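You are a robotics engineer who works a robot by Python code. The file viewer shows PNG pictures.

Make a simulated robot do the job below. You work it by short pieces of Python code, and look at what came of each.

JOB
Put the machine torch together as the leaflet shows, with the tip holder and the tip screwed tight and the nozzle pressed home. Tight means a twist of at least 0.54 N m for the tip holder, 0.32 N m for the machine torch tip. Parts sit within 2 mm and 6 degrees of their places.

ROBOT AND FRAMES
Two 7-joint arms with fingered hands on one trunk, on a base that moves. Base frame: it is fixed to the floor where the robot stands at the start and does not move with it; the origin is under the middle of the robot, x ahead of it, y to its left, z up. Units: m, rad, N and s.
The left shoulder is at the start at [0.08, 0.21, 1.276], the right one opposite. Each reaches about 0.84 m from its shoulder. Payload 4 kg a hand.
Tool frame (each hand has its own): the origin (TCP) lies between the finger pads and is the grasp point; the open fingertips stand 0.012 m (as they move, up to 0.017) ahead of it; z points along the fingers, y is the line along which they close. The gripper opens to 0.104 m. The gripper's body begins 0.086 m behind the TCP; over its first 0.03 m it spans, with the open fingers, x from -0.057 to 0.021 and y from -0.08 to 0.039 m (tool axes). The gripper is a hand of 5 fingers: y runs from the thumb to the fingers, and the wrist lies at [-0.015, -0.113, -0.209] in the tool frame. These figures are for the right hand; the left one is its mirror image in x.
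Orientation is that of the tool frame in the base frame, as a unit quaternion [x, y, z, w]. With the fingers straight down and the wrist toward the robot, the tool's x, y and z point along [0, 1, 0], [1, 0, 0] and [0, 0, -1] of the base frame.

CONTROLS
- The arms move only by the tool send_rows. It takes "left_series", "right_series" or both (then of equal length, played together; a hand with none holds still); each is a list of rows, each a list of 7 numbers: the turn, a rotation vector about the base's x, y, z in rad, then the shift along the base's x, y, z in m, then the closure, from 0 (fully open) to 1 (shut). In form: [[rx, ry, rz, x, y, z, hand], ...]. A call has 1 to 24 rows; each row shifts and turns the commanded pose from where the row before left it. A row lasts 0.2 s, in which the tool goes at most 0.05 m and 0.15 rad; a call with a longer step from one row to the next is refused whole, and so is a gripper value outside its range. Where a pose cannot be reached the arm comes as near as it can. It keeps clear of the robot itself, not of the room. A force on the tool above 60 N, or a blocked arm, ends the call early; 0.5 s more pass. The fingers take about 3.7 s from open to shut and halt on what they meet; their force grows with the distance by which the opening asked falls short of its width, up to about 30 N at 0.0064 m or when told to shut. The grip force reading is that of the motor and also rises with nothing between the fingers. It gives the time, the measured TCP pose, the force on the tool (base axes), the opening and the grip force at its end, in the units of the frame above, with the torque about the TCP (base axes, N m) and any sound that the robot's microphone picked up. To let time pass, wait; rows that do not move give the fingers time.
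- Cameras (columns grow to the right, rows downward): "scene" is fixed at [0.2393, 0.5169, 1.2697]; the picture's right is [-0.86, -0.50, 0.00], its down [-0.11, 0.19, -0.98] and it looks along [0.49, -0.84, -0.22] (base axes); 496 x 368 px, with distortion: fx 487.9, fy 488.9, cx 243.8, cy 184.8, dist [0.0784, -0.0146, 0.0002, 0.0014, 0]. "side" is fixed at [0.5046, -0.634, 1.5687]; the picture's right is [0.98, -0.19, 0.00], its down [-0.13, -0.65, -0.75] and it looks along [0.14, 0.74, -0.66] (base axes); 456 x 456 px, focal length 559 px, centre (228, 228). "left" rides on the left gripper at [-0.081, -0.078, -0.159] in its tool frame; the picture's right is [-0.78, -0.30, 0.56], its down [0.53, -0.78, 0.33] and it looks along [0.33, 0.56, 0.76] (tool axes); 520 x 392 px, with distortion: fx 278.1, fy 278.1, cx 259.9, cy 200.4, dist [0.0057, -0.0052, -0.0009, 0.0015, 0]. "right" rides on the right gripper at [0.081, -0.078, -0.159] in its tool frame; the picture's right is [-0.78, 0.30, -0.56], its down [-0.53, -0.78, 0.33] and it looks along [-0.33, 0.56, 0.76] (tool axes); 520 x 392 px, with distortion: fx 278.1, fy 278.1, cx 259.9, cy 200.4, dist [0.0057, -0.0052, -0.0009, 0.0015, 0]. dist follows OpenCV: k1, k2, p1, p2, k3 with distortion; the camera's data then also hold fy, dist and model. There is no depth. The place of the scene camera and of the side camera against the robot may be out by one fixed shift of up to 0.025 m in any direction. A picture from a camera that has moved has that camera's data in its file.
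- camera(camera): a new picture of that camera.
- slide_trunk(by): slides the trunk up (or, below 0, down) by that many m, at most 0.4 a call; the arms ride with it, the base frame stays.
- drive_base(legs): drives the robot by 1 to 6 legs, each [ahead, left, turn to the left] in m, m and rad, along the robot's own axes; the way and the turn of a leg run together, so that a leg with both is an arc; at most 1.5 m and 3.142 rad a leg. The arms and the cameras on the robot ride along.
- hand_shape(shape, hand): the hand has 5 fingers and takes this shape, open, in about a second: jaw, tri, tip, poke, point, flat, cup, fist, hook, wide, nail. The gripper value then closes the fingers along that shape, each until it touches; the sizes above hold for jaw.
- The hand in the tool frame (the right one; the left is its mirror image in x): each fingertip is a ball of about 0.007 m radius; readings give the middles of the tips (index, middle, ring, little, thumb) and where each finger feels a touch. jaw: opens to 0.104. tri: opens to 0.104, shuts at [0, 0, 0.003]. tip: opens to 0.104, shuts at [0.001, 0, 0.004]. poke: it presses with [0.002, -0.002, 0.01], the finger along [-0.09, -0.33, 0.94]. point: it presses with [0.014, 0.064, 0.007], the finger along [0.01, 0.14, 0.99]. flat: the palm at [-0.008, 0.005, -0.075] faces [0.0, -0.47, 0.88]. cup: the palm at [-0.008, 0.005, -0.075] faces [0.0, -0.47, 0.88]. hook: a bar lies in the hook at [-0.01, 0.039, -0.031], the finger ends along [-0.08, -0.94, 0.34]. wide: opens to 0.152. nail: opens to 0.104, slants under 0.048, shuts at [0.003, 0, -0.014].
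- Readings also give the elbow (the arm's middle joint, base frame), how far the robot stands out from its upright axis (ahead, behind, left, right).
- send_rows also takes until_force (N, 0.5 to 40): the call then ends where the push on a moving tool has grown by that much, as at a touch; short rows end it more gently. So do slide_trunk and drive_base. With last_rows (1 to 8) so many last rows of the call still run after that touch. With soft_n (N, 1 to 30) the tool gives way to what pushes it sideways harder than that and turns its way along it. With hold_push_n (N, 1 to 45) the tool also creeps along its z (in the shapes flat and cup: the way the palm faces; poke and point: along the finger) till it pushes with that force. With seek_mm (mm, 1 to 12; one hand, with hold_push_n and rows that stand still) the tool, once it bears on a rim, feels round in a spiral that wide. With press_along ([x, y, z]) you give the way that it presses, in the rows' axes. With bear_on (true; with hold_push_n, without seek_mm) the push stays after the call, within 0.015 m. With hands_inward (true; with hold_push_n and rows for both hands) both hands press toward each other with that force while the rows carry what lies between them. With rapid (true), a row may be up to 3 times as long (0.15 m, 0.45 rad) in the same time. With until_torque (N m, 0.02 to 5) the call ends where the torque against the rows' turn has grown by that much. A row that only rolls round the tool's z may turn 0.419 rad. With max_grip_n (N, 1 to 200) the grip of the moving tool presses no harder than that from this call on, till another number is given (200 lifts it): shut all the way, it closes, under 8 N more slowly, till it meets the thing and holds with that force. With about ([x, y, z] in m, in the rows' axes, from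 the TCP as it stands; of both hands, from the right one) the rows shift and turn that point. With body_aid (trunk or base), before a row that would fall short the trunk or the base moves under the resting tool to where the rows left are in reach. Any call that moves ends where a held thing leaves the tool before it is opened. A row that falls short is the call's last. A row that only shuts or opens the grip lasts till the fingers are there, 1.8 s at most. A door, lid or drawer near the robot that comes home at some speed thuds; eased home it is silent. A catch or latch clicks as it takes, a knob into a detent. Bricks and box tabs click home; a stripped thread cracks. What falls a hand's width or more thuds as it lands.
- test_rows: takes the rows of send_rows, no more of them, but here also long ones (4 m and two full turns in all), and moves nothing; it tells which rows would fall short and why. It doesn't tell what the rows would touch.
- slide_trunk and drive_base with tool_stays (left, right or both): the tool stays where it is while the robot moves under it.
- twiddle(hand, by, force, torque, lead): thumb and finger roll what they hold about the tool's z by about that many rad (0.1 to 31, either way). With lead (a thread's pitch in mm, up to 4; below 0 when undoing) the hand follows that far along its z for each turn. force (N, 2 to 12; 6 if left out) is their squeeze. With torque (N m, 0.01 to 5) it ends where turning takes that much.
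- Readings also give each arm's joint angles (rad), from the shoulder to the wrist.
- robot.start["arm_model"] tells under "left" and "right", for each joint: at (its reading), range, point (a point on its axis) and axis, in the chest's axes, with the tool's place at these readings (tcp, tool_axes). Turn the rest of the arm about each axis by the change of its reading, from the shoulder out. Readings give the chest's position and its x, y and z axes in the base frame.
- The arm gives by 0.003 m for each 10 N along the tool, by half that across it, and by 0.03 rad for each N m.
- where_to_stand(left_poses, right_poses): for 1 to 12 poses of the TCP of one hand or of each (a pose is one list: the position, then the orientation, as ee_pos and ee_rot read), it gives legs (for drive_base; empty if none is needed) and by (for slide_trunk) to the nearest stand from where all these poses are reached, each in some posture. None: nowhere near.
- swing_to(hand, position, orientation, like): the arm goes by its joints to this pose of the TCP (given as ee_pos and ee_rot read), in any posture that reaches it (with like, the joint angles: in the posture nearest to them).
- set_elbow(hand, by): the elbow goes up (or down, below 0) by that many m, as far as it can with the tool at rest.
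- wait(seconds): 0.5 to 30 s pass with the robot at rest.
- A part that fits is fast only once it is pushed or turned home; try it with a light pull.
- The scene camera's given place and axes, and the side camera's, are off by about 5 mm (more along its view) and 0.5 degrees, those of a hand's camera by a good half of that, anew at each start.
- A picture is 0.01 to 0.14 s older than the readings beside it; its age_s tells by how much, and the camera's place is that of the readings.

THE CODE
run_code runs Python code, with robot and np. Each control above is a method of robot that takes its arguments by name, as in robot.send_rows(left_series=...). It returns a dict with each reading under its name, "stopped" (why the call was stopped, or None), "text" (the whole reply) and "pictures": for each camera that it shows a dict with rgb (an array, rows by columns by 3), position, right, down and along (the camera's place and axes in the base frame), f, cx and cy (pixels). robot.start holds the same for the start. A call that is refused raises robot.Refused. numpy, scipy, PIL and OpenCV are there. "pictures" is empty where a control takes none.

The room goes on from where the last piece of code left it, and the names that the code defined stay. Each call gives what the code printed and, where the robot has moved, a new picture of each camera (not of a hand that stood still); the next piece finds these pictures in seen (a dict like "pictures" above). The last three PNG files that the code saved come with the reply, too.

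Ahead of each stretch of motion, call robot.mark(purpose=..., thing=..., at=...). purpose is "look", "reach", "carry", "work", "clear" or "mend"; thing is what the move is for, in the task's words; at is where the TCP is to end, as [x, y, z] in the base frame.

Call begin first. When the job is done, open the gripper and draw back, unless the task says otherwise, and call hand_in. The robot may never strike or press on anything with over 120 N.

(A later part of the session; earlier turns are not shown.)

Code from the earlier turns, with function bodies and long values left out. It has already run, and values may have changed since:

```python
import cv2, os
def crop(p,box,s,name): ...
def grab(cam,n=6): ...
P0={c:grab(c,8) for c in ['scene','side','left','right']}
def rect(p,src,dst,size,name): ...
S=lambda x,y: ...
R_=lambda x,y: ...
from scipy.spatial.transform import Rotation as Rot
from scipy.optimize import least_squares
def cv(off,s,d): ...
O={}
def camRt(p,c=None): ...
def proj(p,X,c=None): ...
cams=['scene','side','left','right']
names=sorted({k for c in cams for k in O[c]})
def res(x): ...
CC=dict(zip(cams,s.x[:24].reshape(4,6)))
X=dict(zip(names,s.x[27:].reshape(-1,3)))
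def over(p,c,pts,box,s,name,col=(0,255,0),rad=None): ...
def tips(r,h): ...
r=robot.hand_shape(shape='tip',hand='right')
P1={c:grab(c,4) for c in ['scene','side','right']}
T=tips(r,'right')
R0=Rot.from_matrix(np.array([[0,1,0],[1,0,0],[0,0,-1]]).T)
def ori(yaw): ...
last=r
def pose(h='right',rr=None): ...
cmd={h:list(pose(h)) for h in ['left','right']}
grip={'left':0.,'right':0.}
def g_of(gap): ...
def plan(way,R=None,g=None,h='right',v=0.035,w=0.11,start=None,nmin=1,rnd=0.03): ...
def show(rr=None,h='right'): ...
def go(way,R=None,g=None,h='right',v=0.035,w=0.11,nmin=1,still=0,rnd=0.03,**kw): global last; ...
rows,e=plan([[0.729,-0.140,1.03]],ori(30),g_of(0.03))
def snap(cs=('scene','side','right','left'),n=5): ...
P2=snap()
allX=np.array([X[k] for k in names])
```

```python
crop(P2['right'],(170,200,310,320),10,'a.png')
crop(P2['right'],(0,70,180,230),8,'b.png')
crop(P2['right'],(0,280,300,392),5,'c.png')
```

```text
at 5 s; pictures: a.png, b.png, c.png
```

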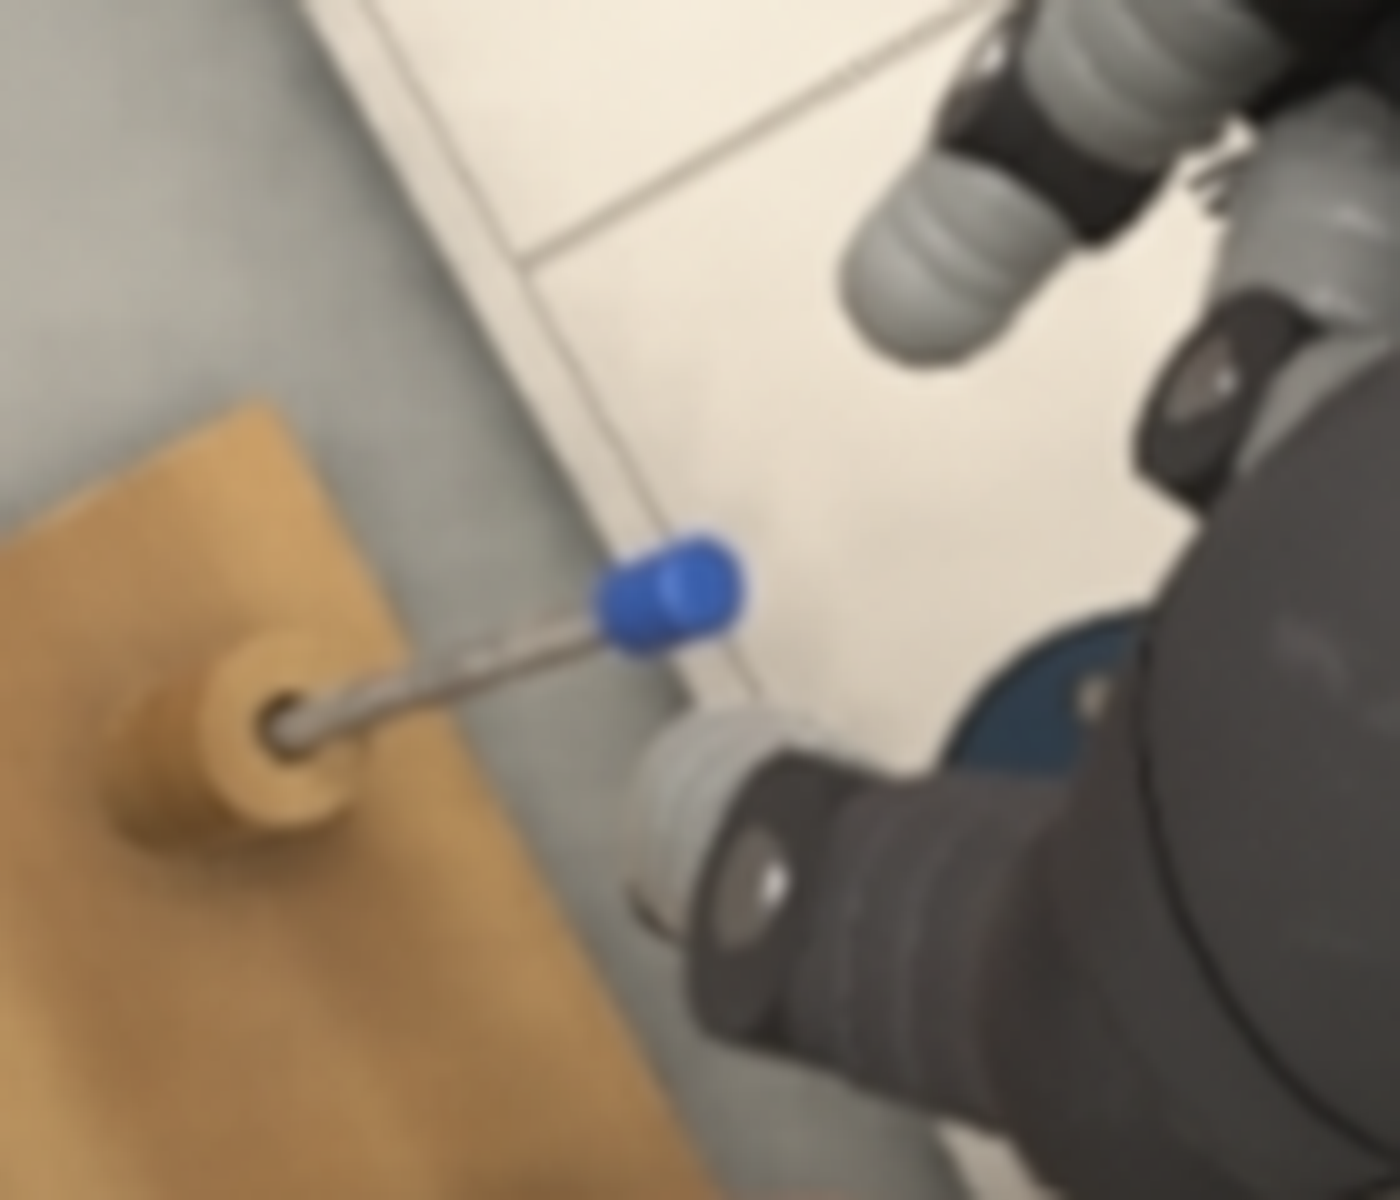

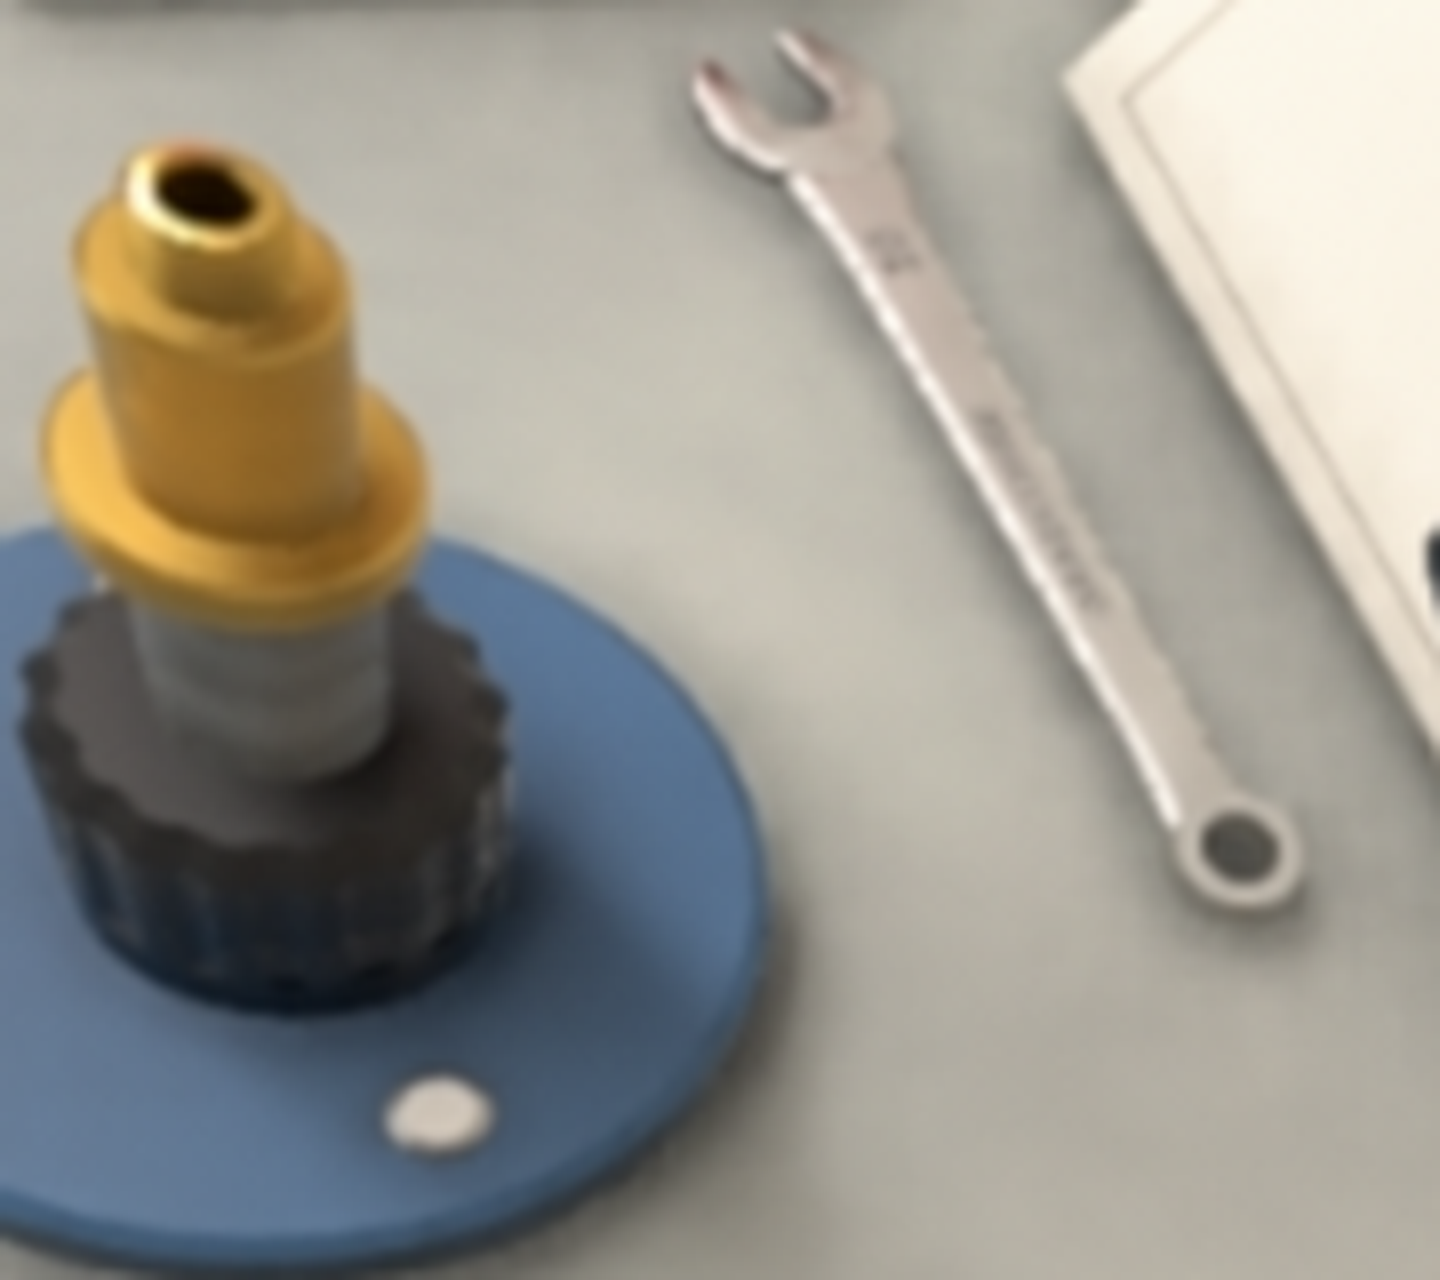

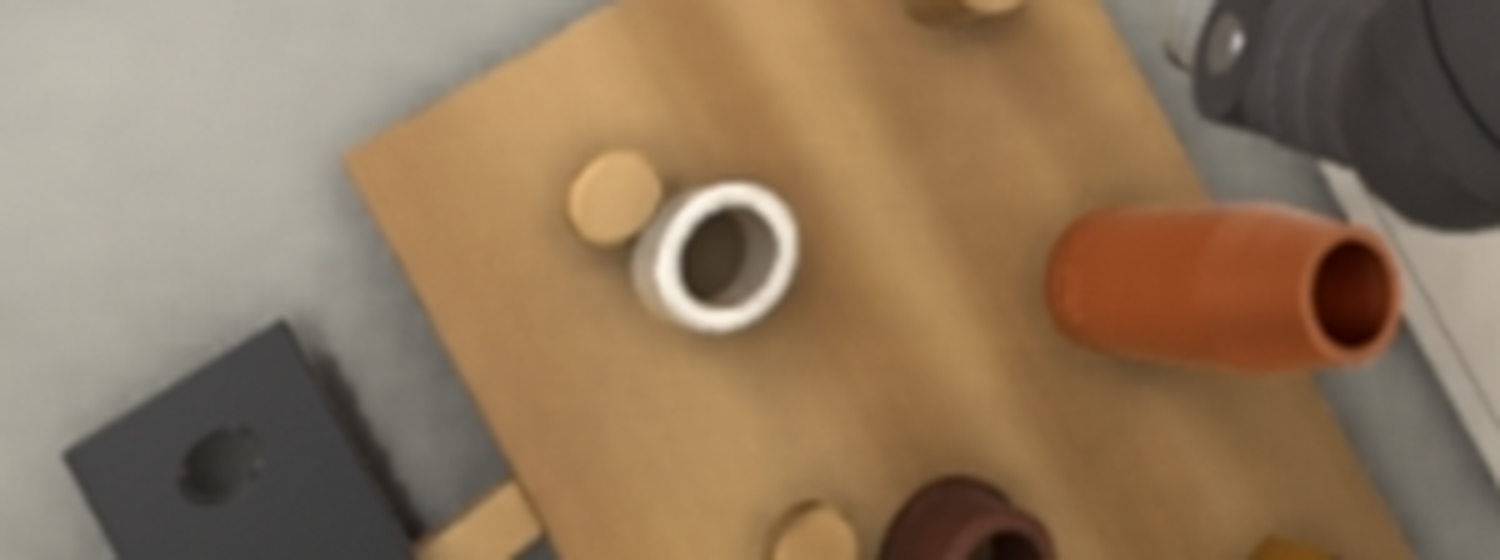

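```python
views=[(c,P0[c],O[c]) for c in cams]
o=cv((170,200),10,dict(liner=(671,596),cpp=(263,395),i2=(928,276),t2=(730,810),lh=(287,728)))
o.update(cv((0,70),8,dict(neck=(205,194),w8=(1241,849),sm=(439,1113))))
o.update(cv((0,280),5,dict(cpm=(343,157),peg1=(615,196),dif=(727,256),noz=(1351,294),h1=(221,465))))
views.append(('right',P2['right'],o))
views.append(('scene',P2['scene'],cv((150,180),9,dict(i2=(331,436),t2=(556,431),lh=(456,917),liner=(441,572)))))
views.append(('left',P2['left'],cv((330,0),7,dict(i2=(502,30),t2=(723,27),lh=(666,391),liner=(630,131),dif=(913,515),neck=(111,751),w8=(204,711),sm=(382,937),h1=(1039,803),peg1=(851,631),peg2=(1202,418)))))
views.append(('side',P0['side'],cv((150,200),5,dict(lh=(742,617)))))
prior={}
T=tips(P2['r'],'right'); prior['i2']=(T[0]+[0,0,.0005],[.0007,.0007,.001]); prior['t2']=(T[4],[.001,.001,.001])
def BA(verbose=True):
    global CC,X,names,VC
    names=sorted({k for v in views for k in v[2]}); nv=len(views)
    def res(x):
        C=dict(zip(cams,x[:24].reshape(4,6))); sh=x[24:27]; V=x[27:27+6*nv].reshape(-1,6); X=dict(zip(names,x[27+6*nv:].reshape(-1,3)))
        r=[]
        for (c,p,o),vv in zip(views,V):
            ks=list(o); hand=c in('left','right')
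            r+=list(((proj(p,[X[k] for k in ks],C[c]+vv*hand)-np.array([o[k] for k in ks]))/0.3).ravel())
            r+=list(vv[:3]/0.0012)+list(vv[3:]/0.0004)
        for i,c in enumerate(cams):
            R,_=camRt(P0[c])
            if i<2: r+=list(C[c][:3]/0.006)+list((C[c][3:]-R@sh)/[0.004,0.004,0.007])
            else: r+=list(C[c][:3]/0.0035)+list(C[c][3:]/0.002)
        r+=list(sh/0.015)
        r+=[(X[k][2]-X['cpm'][2])/0.0005 for k in ['cmm','cmp','cpp']]+[(X['sp'][2]-X['sm'][2])/.0005,(X['h1'][2]-X['h2'][2])/.0005]
        for k,(m,sg) in prior.items(): r+=list((X[k]-m)/sg)
        return np.array(r)
    x0=np.r_[np.concatenate([CC[c] for c in cams]),0.016,-0.006,0.008,np.zeros(6*nv),np.concatenate([X.get(k,[0.7,-0.1,1.0]) for k in names])]
    s=least_squares(res,x0,loss='soft_l1',x_scale=0.001)
    CC=dict(zip(cams,s.x[:24].reshape(4,6))); VC=s.x[27:27+6*nv].reshape(-1,6); X=dict(zip(names,s.x[27+6*nv:].reshape(-1,3)))
    print(s.cost,len(s.fun),CC)
    if verbose:
        for k in names: print(k,X[k],[(proj(p,X[k],CC[c]+vv*(c in('left','right')))[0]-o[k]).round(1).tolist() for (c,p,o),vv in zip(views,VC) if k in o])
        print(VC)
BA(); print(T[[0,4]],cmd['right'][0])
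```

```text
34.18857388207313 276 {'scene': array([ 0.0062,  0.0027, -0.0029, -0.0115, -0.0128,  0.0069]), 'side': array([ 0.0006, -0.0029,  0.0028,  0.0173, -0.0024, -0.0083]), 'left': array([ 0.005 , -0.0024,  0.0016,  0.0001,  0.002 , -0.0001]), 'right': array([ 0.002 , -0.0024, -0.0034, -0.0003,  0.0005, -0.0008])}
cmm [ 0.6191 -0.3018  0.8882] [[0.1, 0.0], [0.2, -0.1], [-0.1, 0.2]]
cmp [ 0.7474 -0.3091  0.8882] [[0.1, -0.0], [-0.1, 0.2]]
cpm [ 0.6301 -0.1037  0.8881] [[0.3, -0.0], [-0.1, 0.4], [-0.0, -0.1], [-0.3, -0.4], [0.1, -0.1]]
cpp [ 0.7593 -0.1105  0.888 ] [[-0.2, 0.2], [-0.1, -0.1], [-0.8, -0.3], [0.3, 0.2]]
dif [ 0.6648 -0.1522  0.9121] [[-0.1, -0.2], [-0.2, 0.1], [-0.1, 0.2], [0.0, -0.1], [0.1, 0.1], [-0.1, 0.1]]
h1 [ 0.5986 -0.1326  0.8958] [[-0.2, -0.1], [0.0, 0.2], [0.1, 0.0], [0.4, 0.2], [-0.2, -0.1], [-0.1, 0.0]]
h2 [ 0.5909 -0.2761  0.8956] [[-0.1, -0.2], [0.1, -0.1], [-0.1, 0.4]]
hold [ 0.7197 -0.2783  0.9259] [[0.1, 0.2], [-0.2, 0.0], [0.3, -0.6]]
i2 [ 0.7466 -0.1278  1.018 ] [[-0.1, -0.2], [-0.1, -0.0], [0.4, -0.2]]
ins [ 0.6719 -0.2249  0.9145] [[0.0, 0.2], [0.0, -0.0], [-0.1, -0.4], [-0.2, 0.1]]
lh [ 0.7278 -0.1386  0.9193] [[0.1, 0.2], [-0.1, 0.1], [-0.1, 0.1], [-0.1, -0.2]]
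liner [ 0.7302 -0.1398  0.9901] [[-0.0, -0.2], [0.1, -0.1], [0.0, 0.2], [-0.1, 0.0], [0.2, 0.3], [-0.0, -0.2], [-0.2, 0.3]]
neck [0.6612 0.0105 1.0093] [[0.2, 0.1], [-0.1, -0.0], [-0.1, -0.2], [0.2, 0.1], [-0.0, -0.1], [-0.1, 0.2]]
noz [ 0.7242 -0.2083  0.9778] [[0.3, -0.2], [0.1, 0.2], [-0.2, -0.2], [-0.0, -0.0]]
peg1 [ 0.6578 -0.134   0.8983] [[-0.1, 0.0], [0.2, -0.0], [-0.0, 0.1], [-0.0, -0.1], [0.0, -0.1]]
peg2 [ 0.6539 -0.2041  0.8983] [[0.3, 0.3], [-0.0, -0.1], [-0.1, -0.1], [0.0, 0.1], [-0.0, -0.1]]
sm [ 0.6593 -0.0227  0.8974] [[0.1, 0.1], [0.2, -0.2], [0.0, 0.1], [-0.0, -0.1], [0.0, -0.0], [0.1, -0.0]]
sp [0.6633 0.0435 0.8974] [[-0.1, -0.0], [0.1, 0.0], [-0.0, -0.0]]
t2 [ 0.7087 -0.1481  1.0187] [[-0.1, -0.0], [-0.2, 0.4], [0.1, -0.7]]
tip [ 0.6501 -0.2738  0.93  ] [[-0.0, 0.2], [-0.3, -0.0], [0.7, -0.2]]
w13 [ 0.5594 -0.0711  0.8911] [[0.1, -0.1], [-0.0, -0.1], [-0.2, 0.2], [0.2, 0.1]]
w8 [ 0.7574 -0.0259  0.8888] [[-0.3, -0.2], [0.3, -0.1], [0.3, 0.1], [0.1, -0.1], [-0.2, 0.0], [0.1, 0.2]]
[[-0.     -0.      0.     -0.      0.      0.    ]
 [ 0.      0.      0.     -0.      0.     -0.    ]
 [ 0.0004 -0.0002  0.0001  0.      0.      0.0001]
 [-0.0005 -0.     -0.      0.     -0.0001  0.0001]
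 [ 0.0008 -0.0002 -0.0003 -0.      0.0001 -0.0001]
 [ 0.      0.     -0.      0.      0.      0.    ]
 [-0.     -0.0001  0.     -0.      0.     -0.0001]
 [ 0.     -0.     -0.     -0.     -0.     -0.    ]]
[[ 0.7464 -0.1276  1.0177]
 [ 0.7088 -0.149   1.0184]] [ 0.729 -0.14   1.022]
at 5 s; pictures: none, as the robot has not moved
```

```python
def mid(rr=None):
    T=tips(rr or last,'right'); return (T[0]+T[4])/2
def rel(d,R=None,**kw): return go([cmd['right'][0]+np.array(d)],R,**kw)
def fingers(gap,n=1,**kw):
    global last
    g=1. if gap is None else g_of(gap)
    last=robot.send_rows(right_series=[[0]*6+[g]]*n,**kw); grip['right']=g; show(); return last
rel(np.array([0.7288,-0.1407,0.991])-mid(),v=0.012)
print(mid())
Pa=snap(('scene','right'),3)
over(Pa['right'],CC['right'],[mid(),X['liner']],(190,190,330,310),8,'a.png')
over(Pa['scene'],CC['scene'],[mid(),X['liner']],(150,180,270,300),8,'b.png')
```

```text
t 6.2 pos [ 0.7305 -0.1413  0.9948] rpy [ 0.33 -0.34 29.84] F [0.7, 1.0, -0.3] T [0.02, -0.02, -0.02] gap 0.0289 gf 0.0 stop None
  idx [0.0004, 0.0212, 0.0037] th [0.0005, -0.0221, 0.0028] q [0.227, 1.23, -0.831, 0.614, 0.988, -1.045, -0.354]
   right joints allow a turn about the tool's z of [1.396, -0.349]
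[ 0.7299 -0.1411  0.9916]
at 6 s; pictures: scene, right, side, a.png, b.png
```

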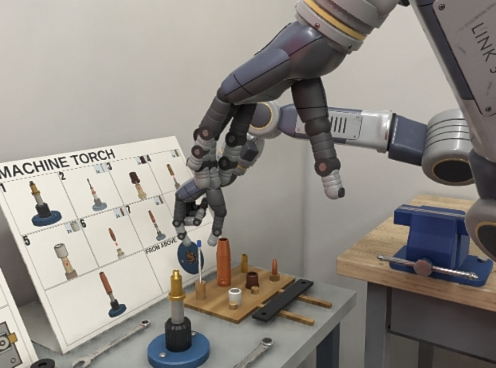

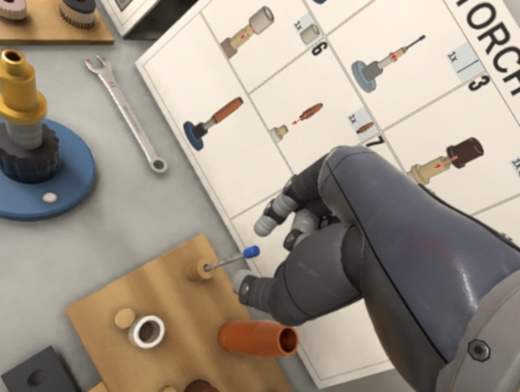

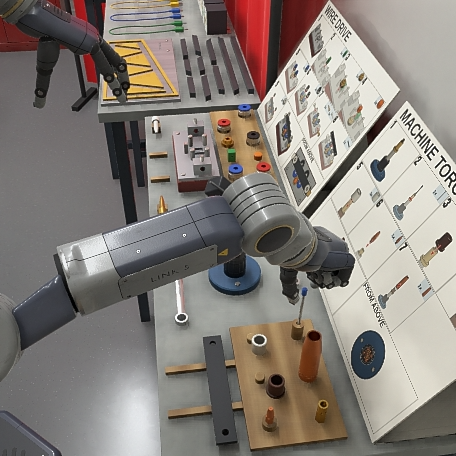

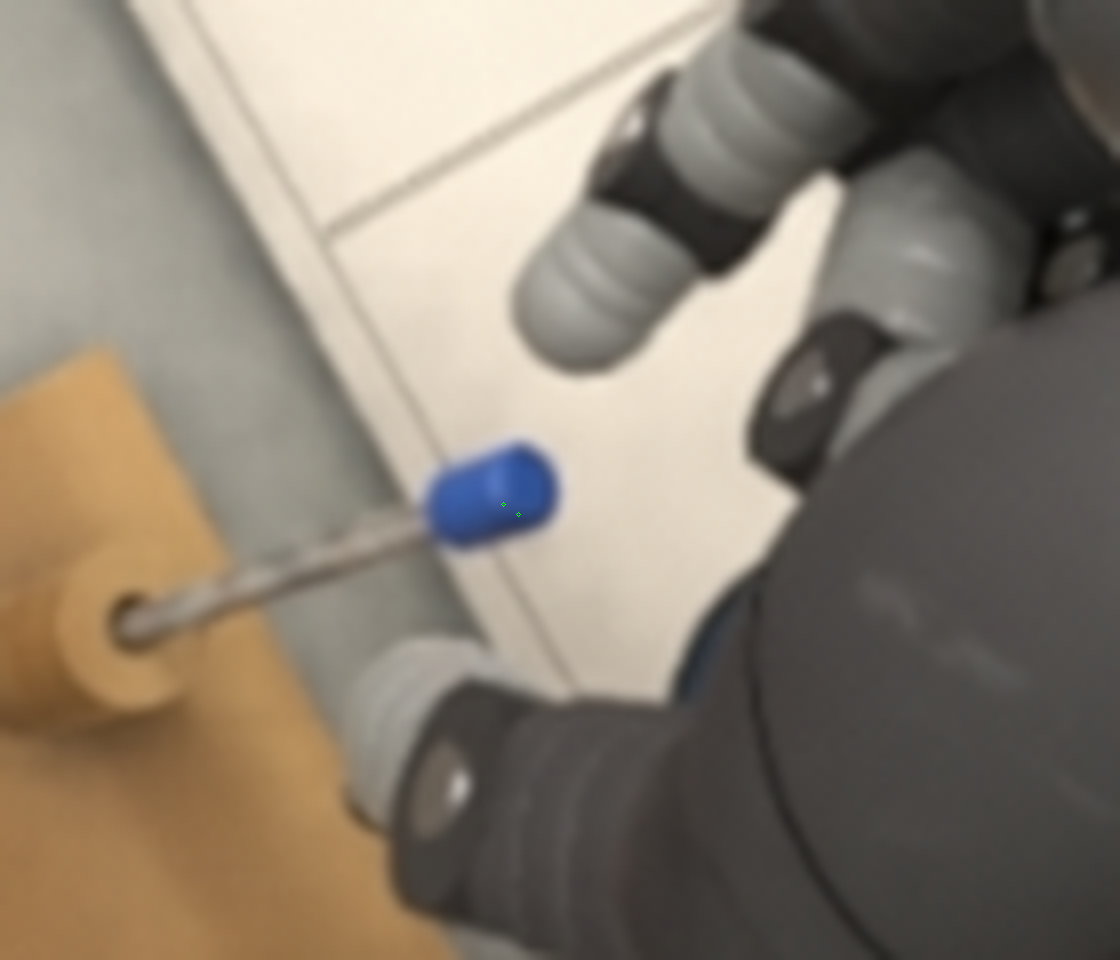

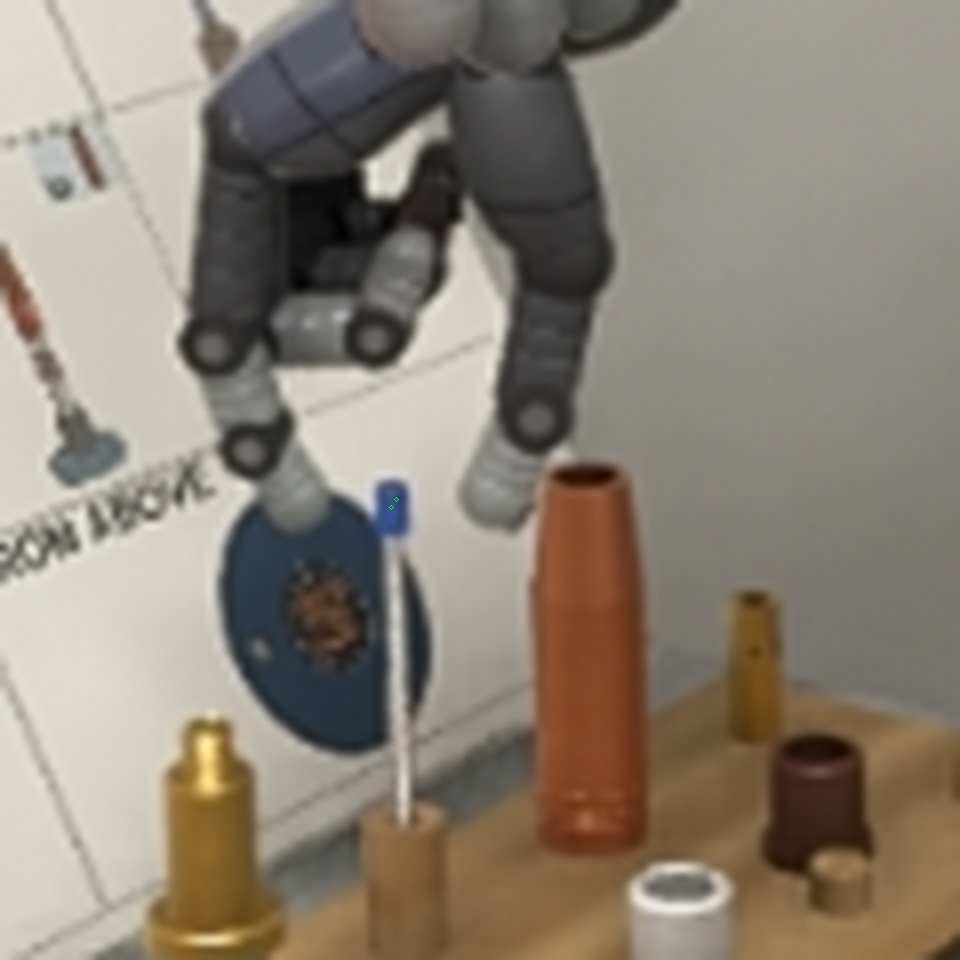

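```python
from scipy.ndimage import map_coordinates, gaussian_filter
def ray(p,uv,c=None):
    R,t=camRt(p,c); K=np.array([[p['f'],0,p['cx']],[0,p.get('fy',p['f']),p['cy']],[0,0,1]])
    xy=cv2.undistortPoints(np.array(uv,float).reshape(-1,1,2),K,np.array(p.get('dist',np.zeros(5)),float)).reshape(-1,2)
    d=np.c_[xy,np.ones(len(xy))]@R
    return t,d/np.linalg.norm(d,axis=1)[:,None]
def onz(p,uv,z,c=None):
    t,d=ray(p,uv,c); return t+d*((z-t[2])/d[:,2])[:,None]
def tri(obs):
    def f(Xp): return np.concatenate([proj(p,Xp,c)[0]-np.array(uv) for p,uv,c in obs])
    s=least_squares(f,[0.68,-0.05,1.0],x_scale=.001); return s.x,s.fun.round(2)
def px(off,s,x,y): return (x/s+off[0]-.5,y/s+off[1]-.5)
def samp(p,uv):
    return np.stack([map_coordinates(p['f32'][:,:,k],[uv[:,1],uv[:,0]],order=1,mode='nearest') for k in range(3)],1)
LM={'w8':.009,'sm':.007,'dif':.011,'peg1':.008,'h1':.007,'cpm':.006,'cpp':.006,'noz':.009,'neck':.0045}
REF={k:(P2['right'],CC['right']+VC[4]) for k in LM}
def track(p,c,k,rng=4):
    rad=LM[k]; g=np.linspace(-rad,rad,21); G=np.array([(a,b,0) for a in g for b in g if a*a+b*b<=rad*rad])+X[k]
    A=samp(REF[k][0],proj(REF[k][0],G,REF[k][1])); A-=A.mean(0); A/=np.linalg.norm(A)
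    uv=proj(p,G,c); H,W=p['rgb'].shape[:2]
    if uv.min()<0 or uv[:,0].max()>W-1 or uv[:,1].max()>H-1: return None,0
    def f(d):
        B=samp(p,uv+d); B-=B.mean(0); return (B/np.linalg.norm(B)-A).ravel()
    d0=min([(a,b) for a in range(-rng,rng+1) for b in range(-rng,rng+1)],key=lambda d:(f(np.array(d))**2).sum())
    s=least_squares(f,np.array(d0,float)+.01,diff_step=None,jac='3-point')
    return proj(p,X[k],c)[0]+s.x,1-s.cost
def loc(p,cam='right',skip=(),thr=0.85,extra={},quiet=False):
    ob={}
    for k in LM:
        if k in skip: continue
        uv,q=track(p,CC[cam],k)
        if q>thr: ob[k]=uv
    ob.update(extra); ks=list(ob)
    if not ks: print('no marks'); return CC[cam]
    def f(v): return np.r_[((proj(p,[X[k] for k in ks],CC[cam]+v)-np.array([ob[k] for k in ks]))/0.2).ravel(),v[:3]/0.002,v[3:]/0.0006]
    s=least_squares(f,np.zeros(6),x_scale=.001,loss='soft_l1'); p['c']=CC[cam]+s.x; p['ob']=ob
    if not quiet: print('loc',cam,s.x,{k:(e*.2).round(1).tolist() for k,e in zip(ks,s.fun[:-6].reshape(-1,2))})
    return p['c']
def true_pt(p,Xr,cam='right'):
    R1,t1=camRt(p,CC[cam]); R2,t2=camRt(p,p['c']); return (np.array(Xr)-t1)@R1.T@R2+t2
c=loc(Pa['right']); print(true_pt(Pa['right'],mid()),mid(), (proj(Pa['right'],X['liner'],c)+.5-[190,190])*8)
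```

```text
loc right [0.0009 0.0007 0.0008 0.0009 0.0004 0.001 ] {'w8': [0.0, -0.1], 'sm': [-0.1, -0.1], 'dif': [0.1, -0.1], 'peg1': [-0.2, 0.0], 'h1': [0.1, 0.0], 'cpm': [0.0, 0.3], 'cpp': [0.0, 0.1], 'noz': [-0.1, -0.1], 'neck': [0.1, -0.0]}
[ 0.7308 -0.142   0.991 ] [ 0.7299 -0.1411  0.9916] [[494.1144 499.7305]]
at 6 s; pictures: none, as the robot has not moved
```

```python
rel([-0.0017,0.0012,0],g=1.0,max_grip_n=8,still=6)
Pa=snap(('scene','right'),3); c=loc(Pa['right']); print(true_pt(Pa['right'],mid()))
over(Pa['right'],CC['right'],[mid()],(190,190,330,310),8,'a.png')
over(Pa['scene'],CC['scene'],[mid()],(150,180,270,300),8,'b.png')
```

```text
t 8.1 pos [ 0.7279 -0.1407  0.9953] rpy [ 0.23 -0.4  29.84] F [0.4, -0.2, 0.5] T [0.01, 0.03, 0.01] gap 0.0037 gf 4.4 stop None
  idx [0.0015, 0.0091, 0.004] th [0.0, -0.009, 0.003] q [0.234, 1.223, -0.834, 0.634, 0.983, -1.049, -0.344]
   left_mean force [0.08, -0.08, 0.05]
   right_mean force [-0.12, 0.15, 0.21]
   right_touch [[-0.0005, 0.0044, 0.0033], None, None, None, [-0.0002, -0.0031, 0.0033]]
   right joints allow a turn about the tool's z of [1.396, -0.349]
loc right [ 0.0016  0.0014  0.0004  0.001  -0.0001 -0.0001] {'w8': [0.0, -0.1], 'sm': [0.1, 0.0], 'dif': [0.1, -0.1], 'peg1': [0.1, -0.2], 'h1': [0.0, 0.1], 'cpm': [-0.1, 0.3], 'cpp': [-0.2, 0.1], 'noz': [-0.1, -0.0], 'neck': [0.0, -0.1]}
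[ 0.7278 -0.1406  0.9922]
at 8 s; pictures: scene, right, side, a.png, b.png
```

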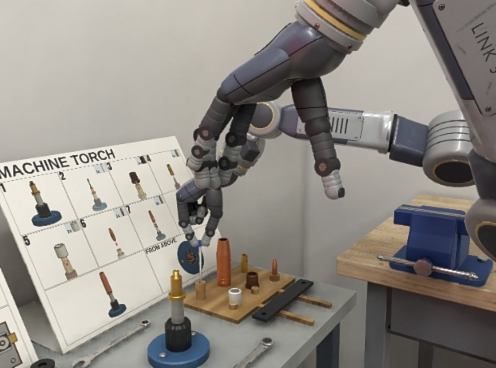

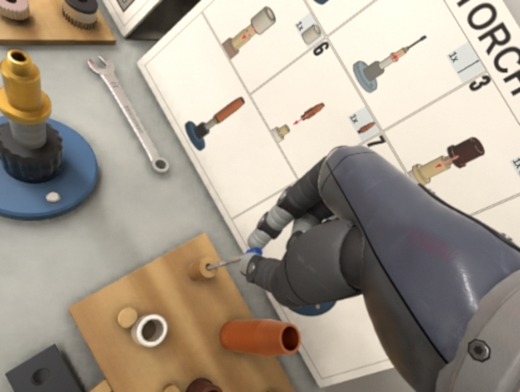

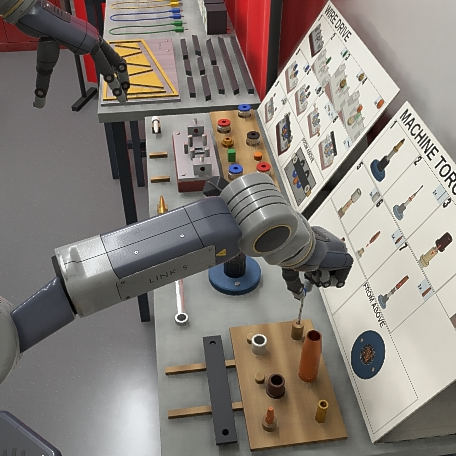

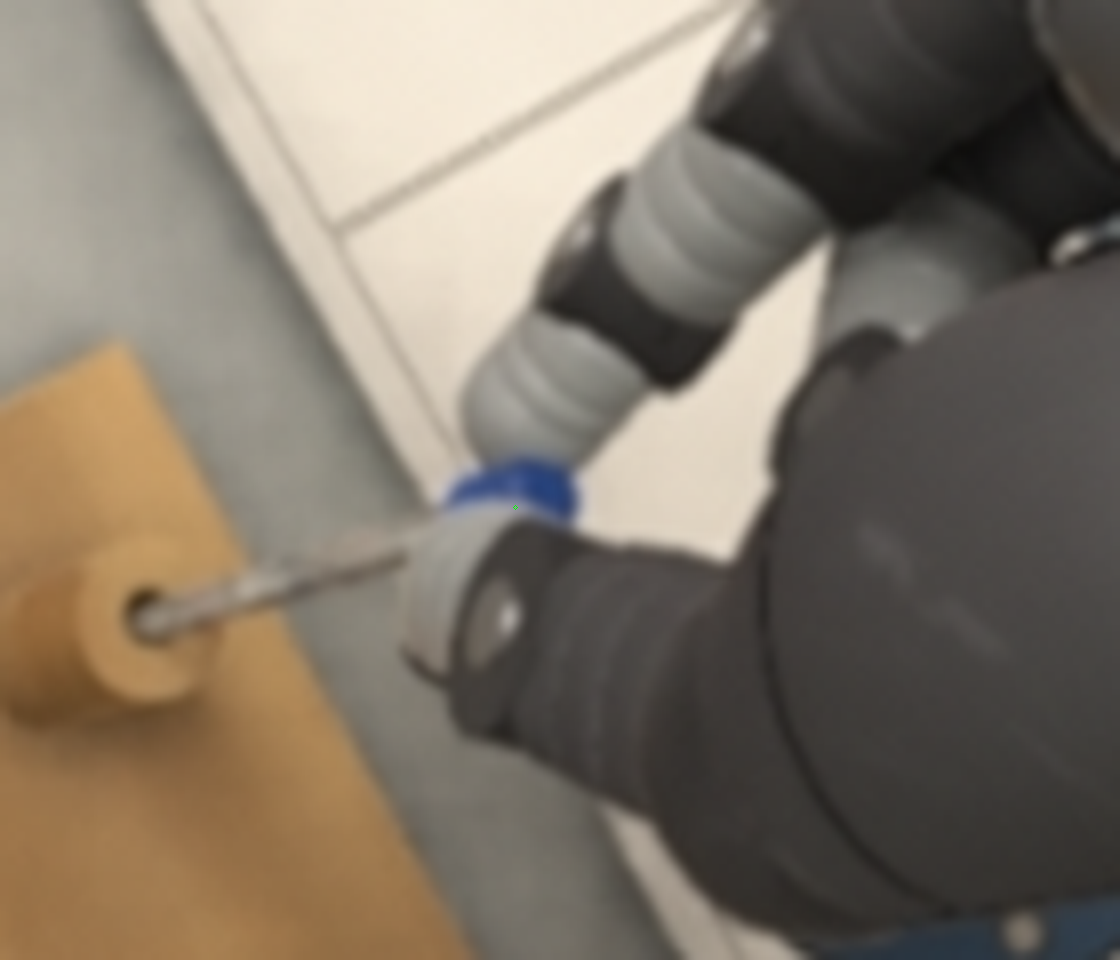

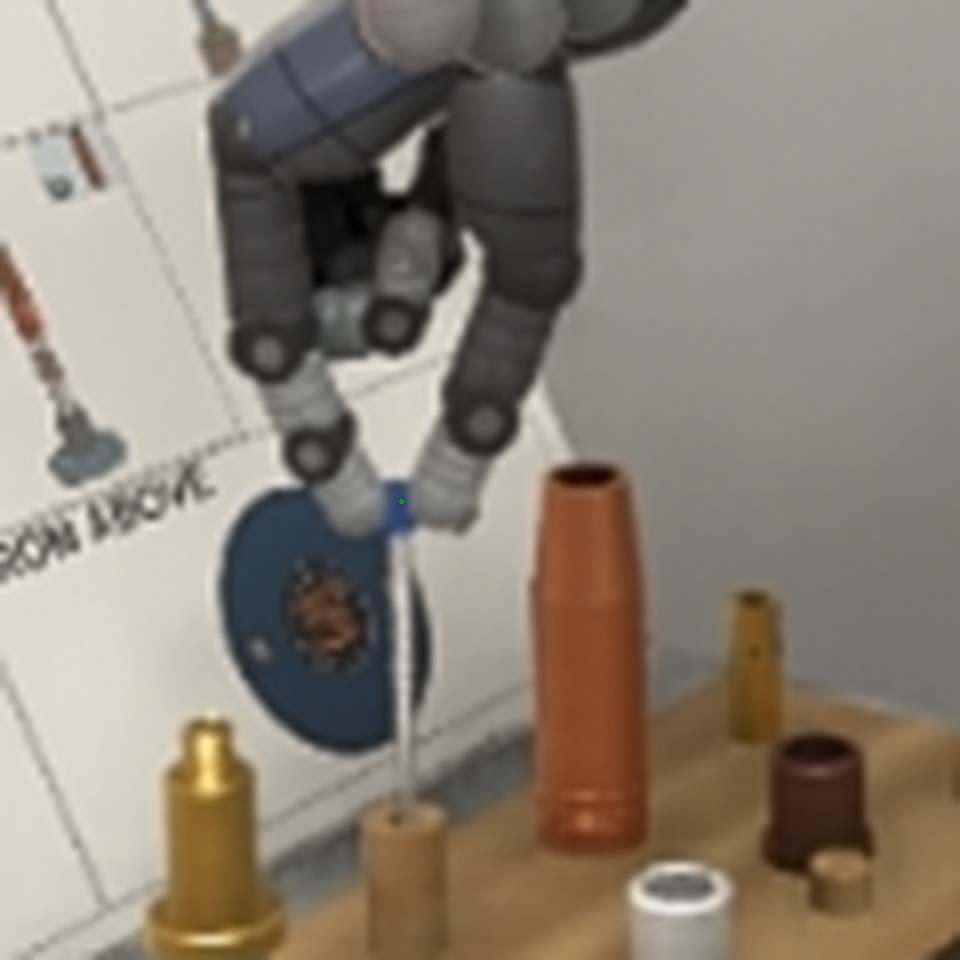

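```python
robot.mark(purpose='carry',thing='liner',at=[0.6617,0.0085,1.02])
p=cmd['right'][0]; d=np.array([0.6617,0.0085,0])-[0.7278,-0.1406,0]
go([p+[0,0,0.085],p+0.6*d+[0,0,0.14],p+d+[0,0,0.137]],v=0.02,rnd=0.035)
Pa=snap(); c=loc(Pa['right']); print(true_pt(Pa['right'],mid()))
over(Pa['right'],c,[X['neck']],(150,210,290,330),8,'a.png')
over(Pa['scene'],CC['scene'],[X['neck']],(120,160,240,300),8,'b.png')
over(Pa['left'],CC['left'],[X['neck']],(280,0,420,150),7,'c.png')
```

```text
t 11.1 pos [ 0.679  -0.0291  1.1335] rpy [ 0.07 -0.35 29.74] F [0.5, 0.1, 0.1] T [0.03, 0.0, -0.01] gap 0.0001 gf 7.7 stop stopped in row 14 (right hand): the held thing left the tool; the commanded pose is now the measured one
  idx [0.0026, 0.0047, 0.0043] th [-0.0003, -0.0062, 0.0019] q [0.141, 1.41, -0.897, 0.923, 0.942, -1.326, 0.08]
   right joints allow a turn about the tool's z of [1.571, -0.873]
   heard thud
   stopped in row 14 (right hand) the held thing left the tool; the commanded pose is now the measured one
loc right [-0.0017  0.0014  0.0006 -0.0002 -0.0003  0.0018] {'w8': [-0.0, 0.0], 'sm': [0.2, -0.1], 'dif': [-0.0, -0.1], 'peg1': [-0.4, -0.0], 'cpm': [0.6, 0.8], 'cpp': [-0.2, 0.2], 'noz': [0.0, -0.2], 'neck': [-0.0, -0.0]}
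[ 0.679  -0.0277  1.129 ]
at 11 s; pictures: scene, right, side, a.png, b.png, c.png
```

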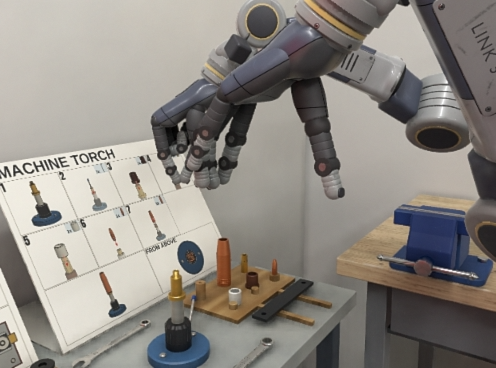

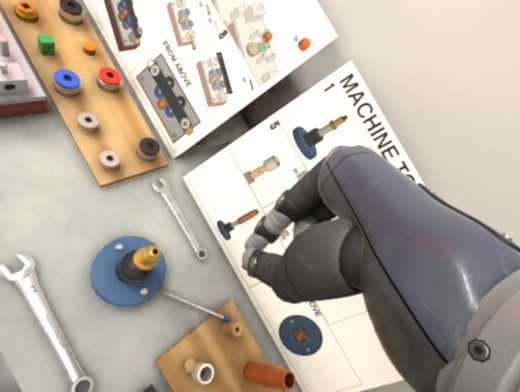

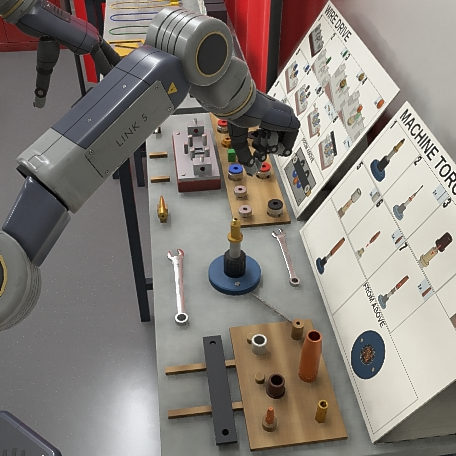

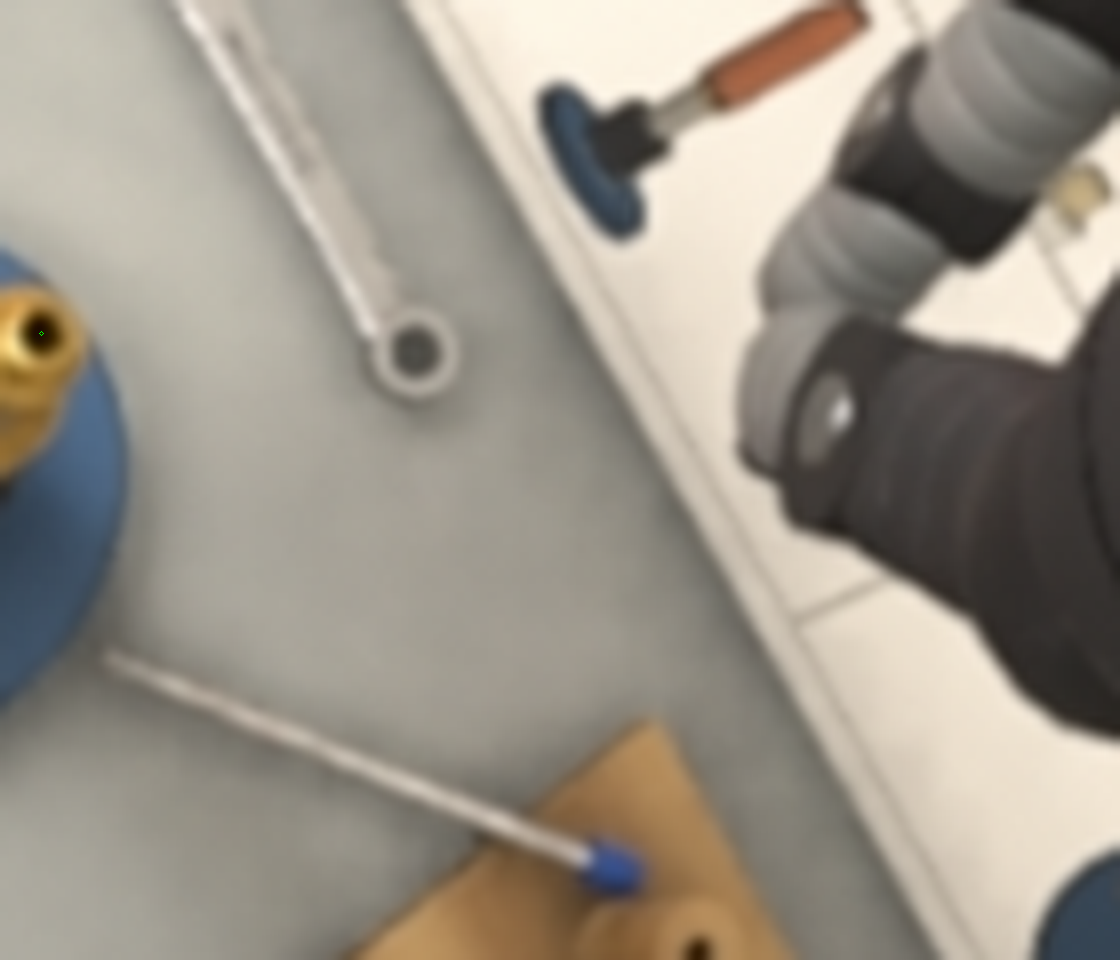

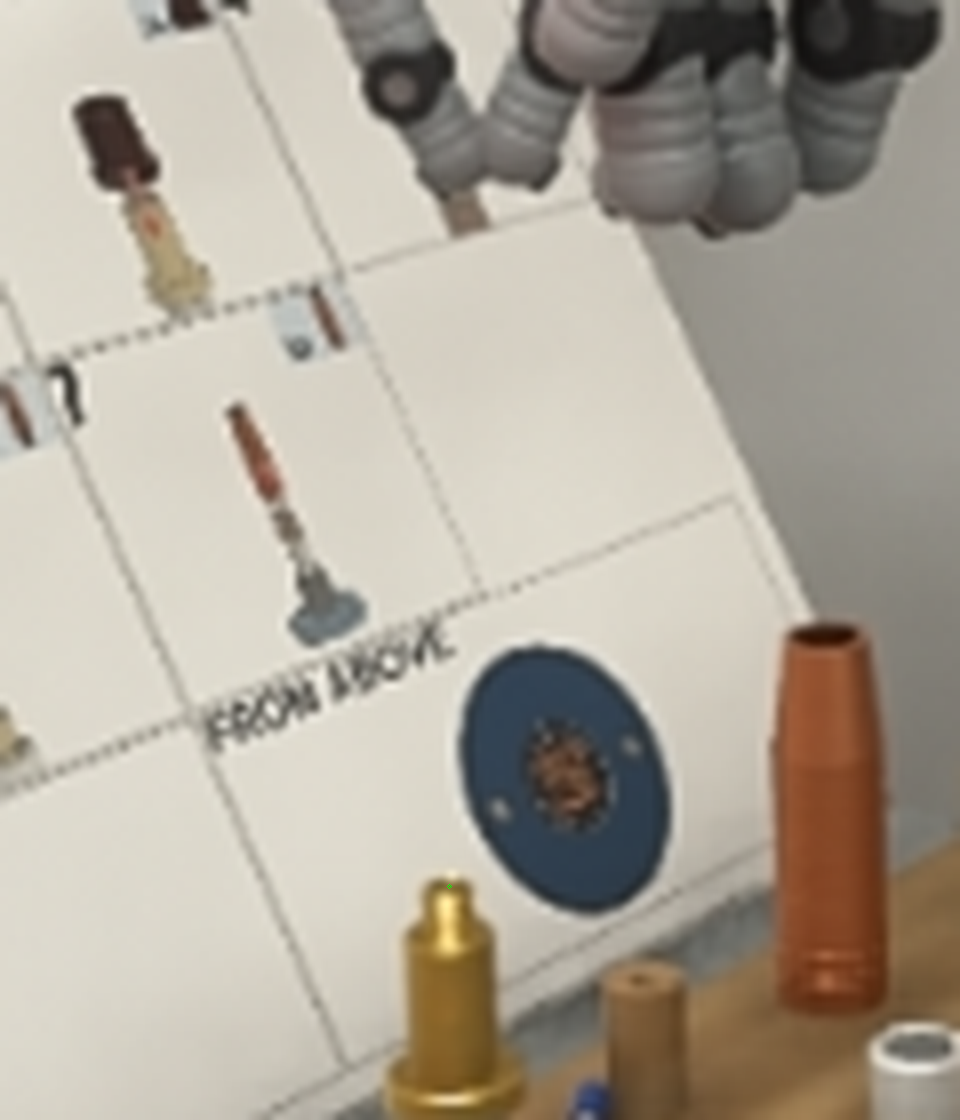

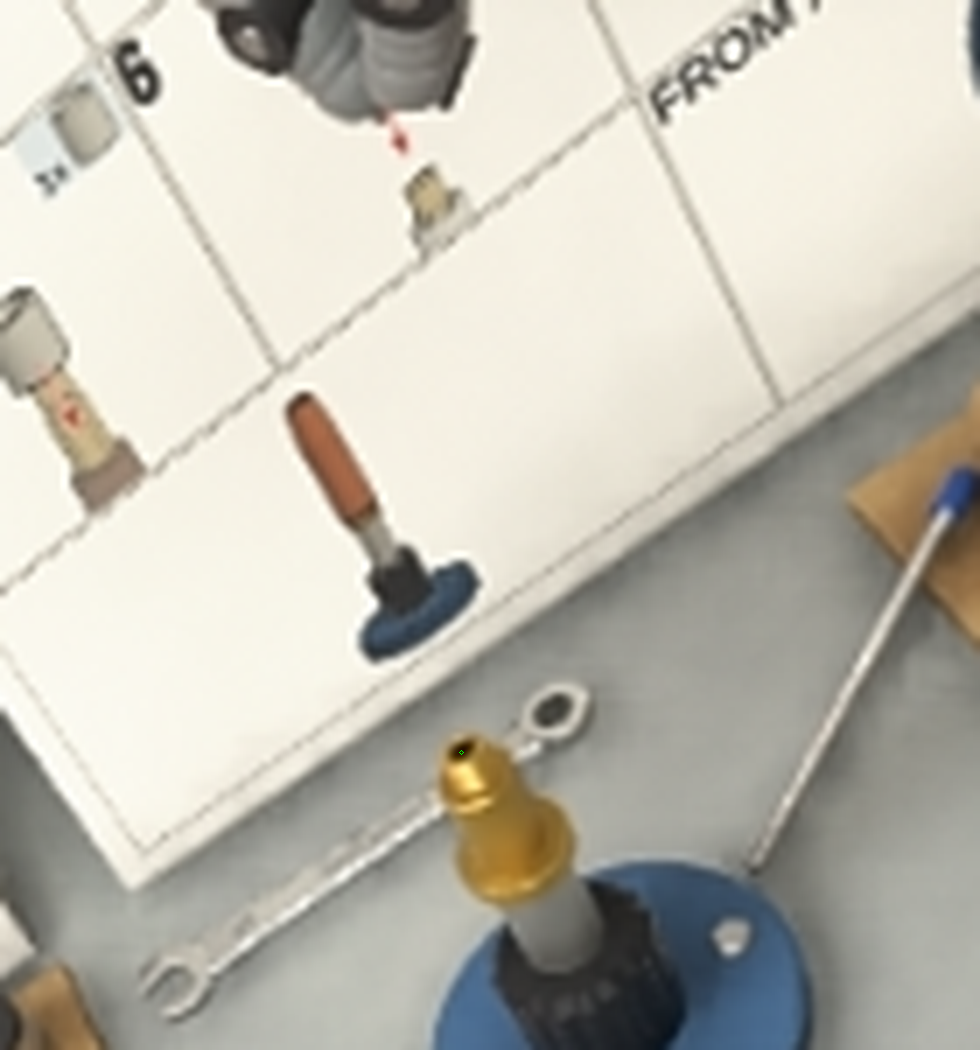

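```python
P3=Pa
crop(P3['right'],(140,270,260,350),11,'a.png')
crop(P3['side'],(235,275,325,350),13,'b.png')
crop(P3['left'],(360,40,460,140),11,'c.png')
```

```text
at 11 s; pictures: a.png, b.png, c.png
```

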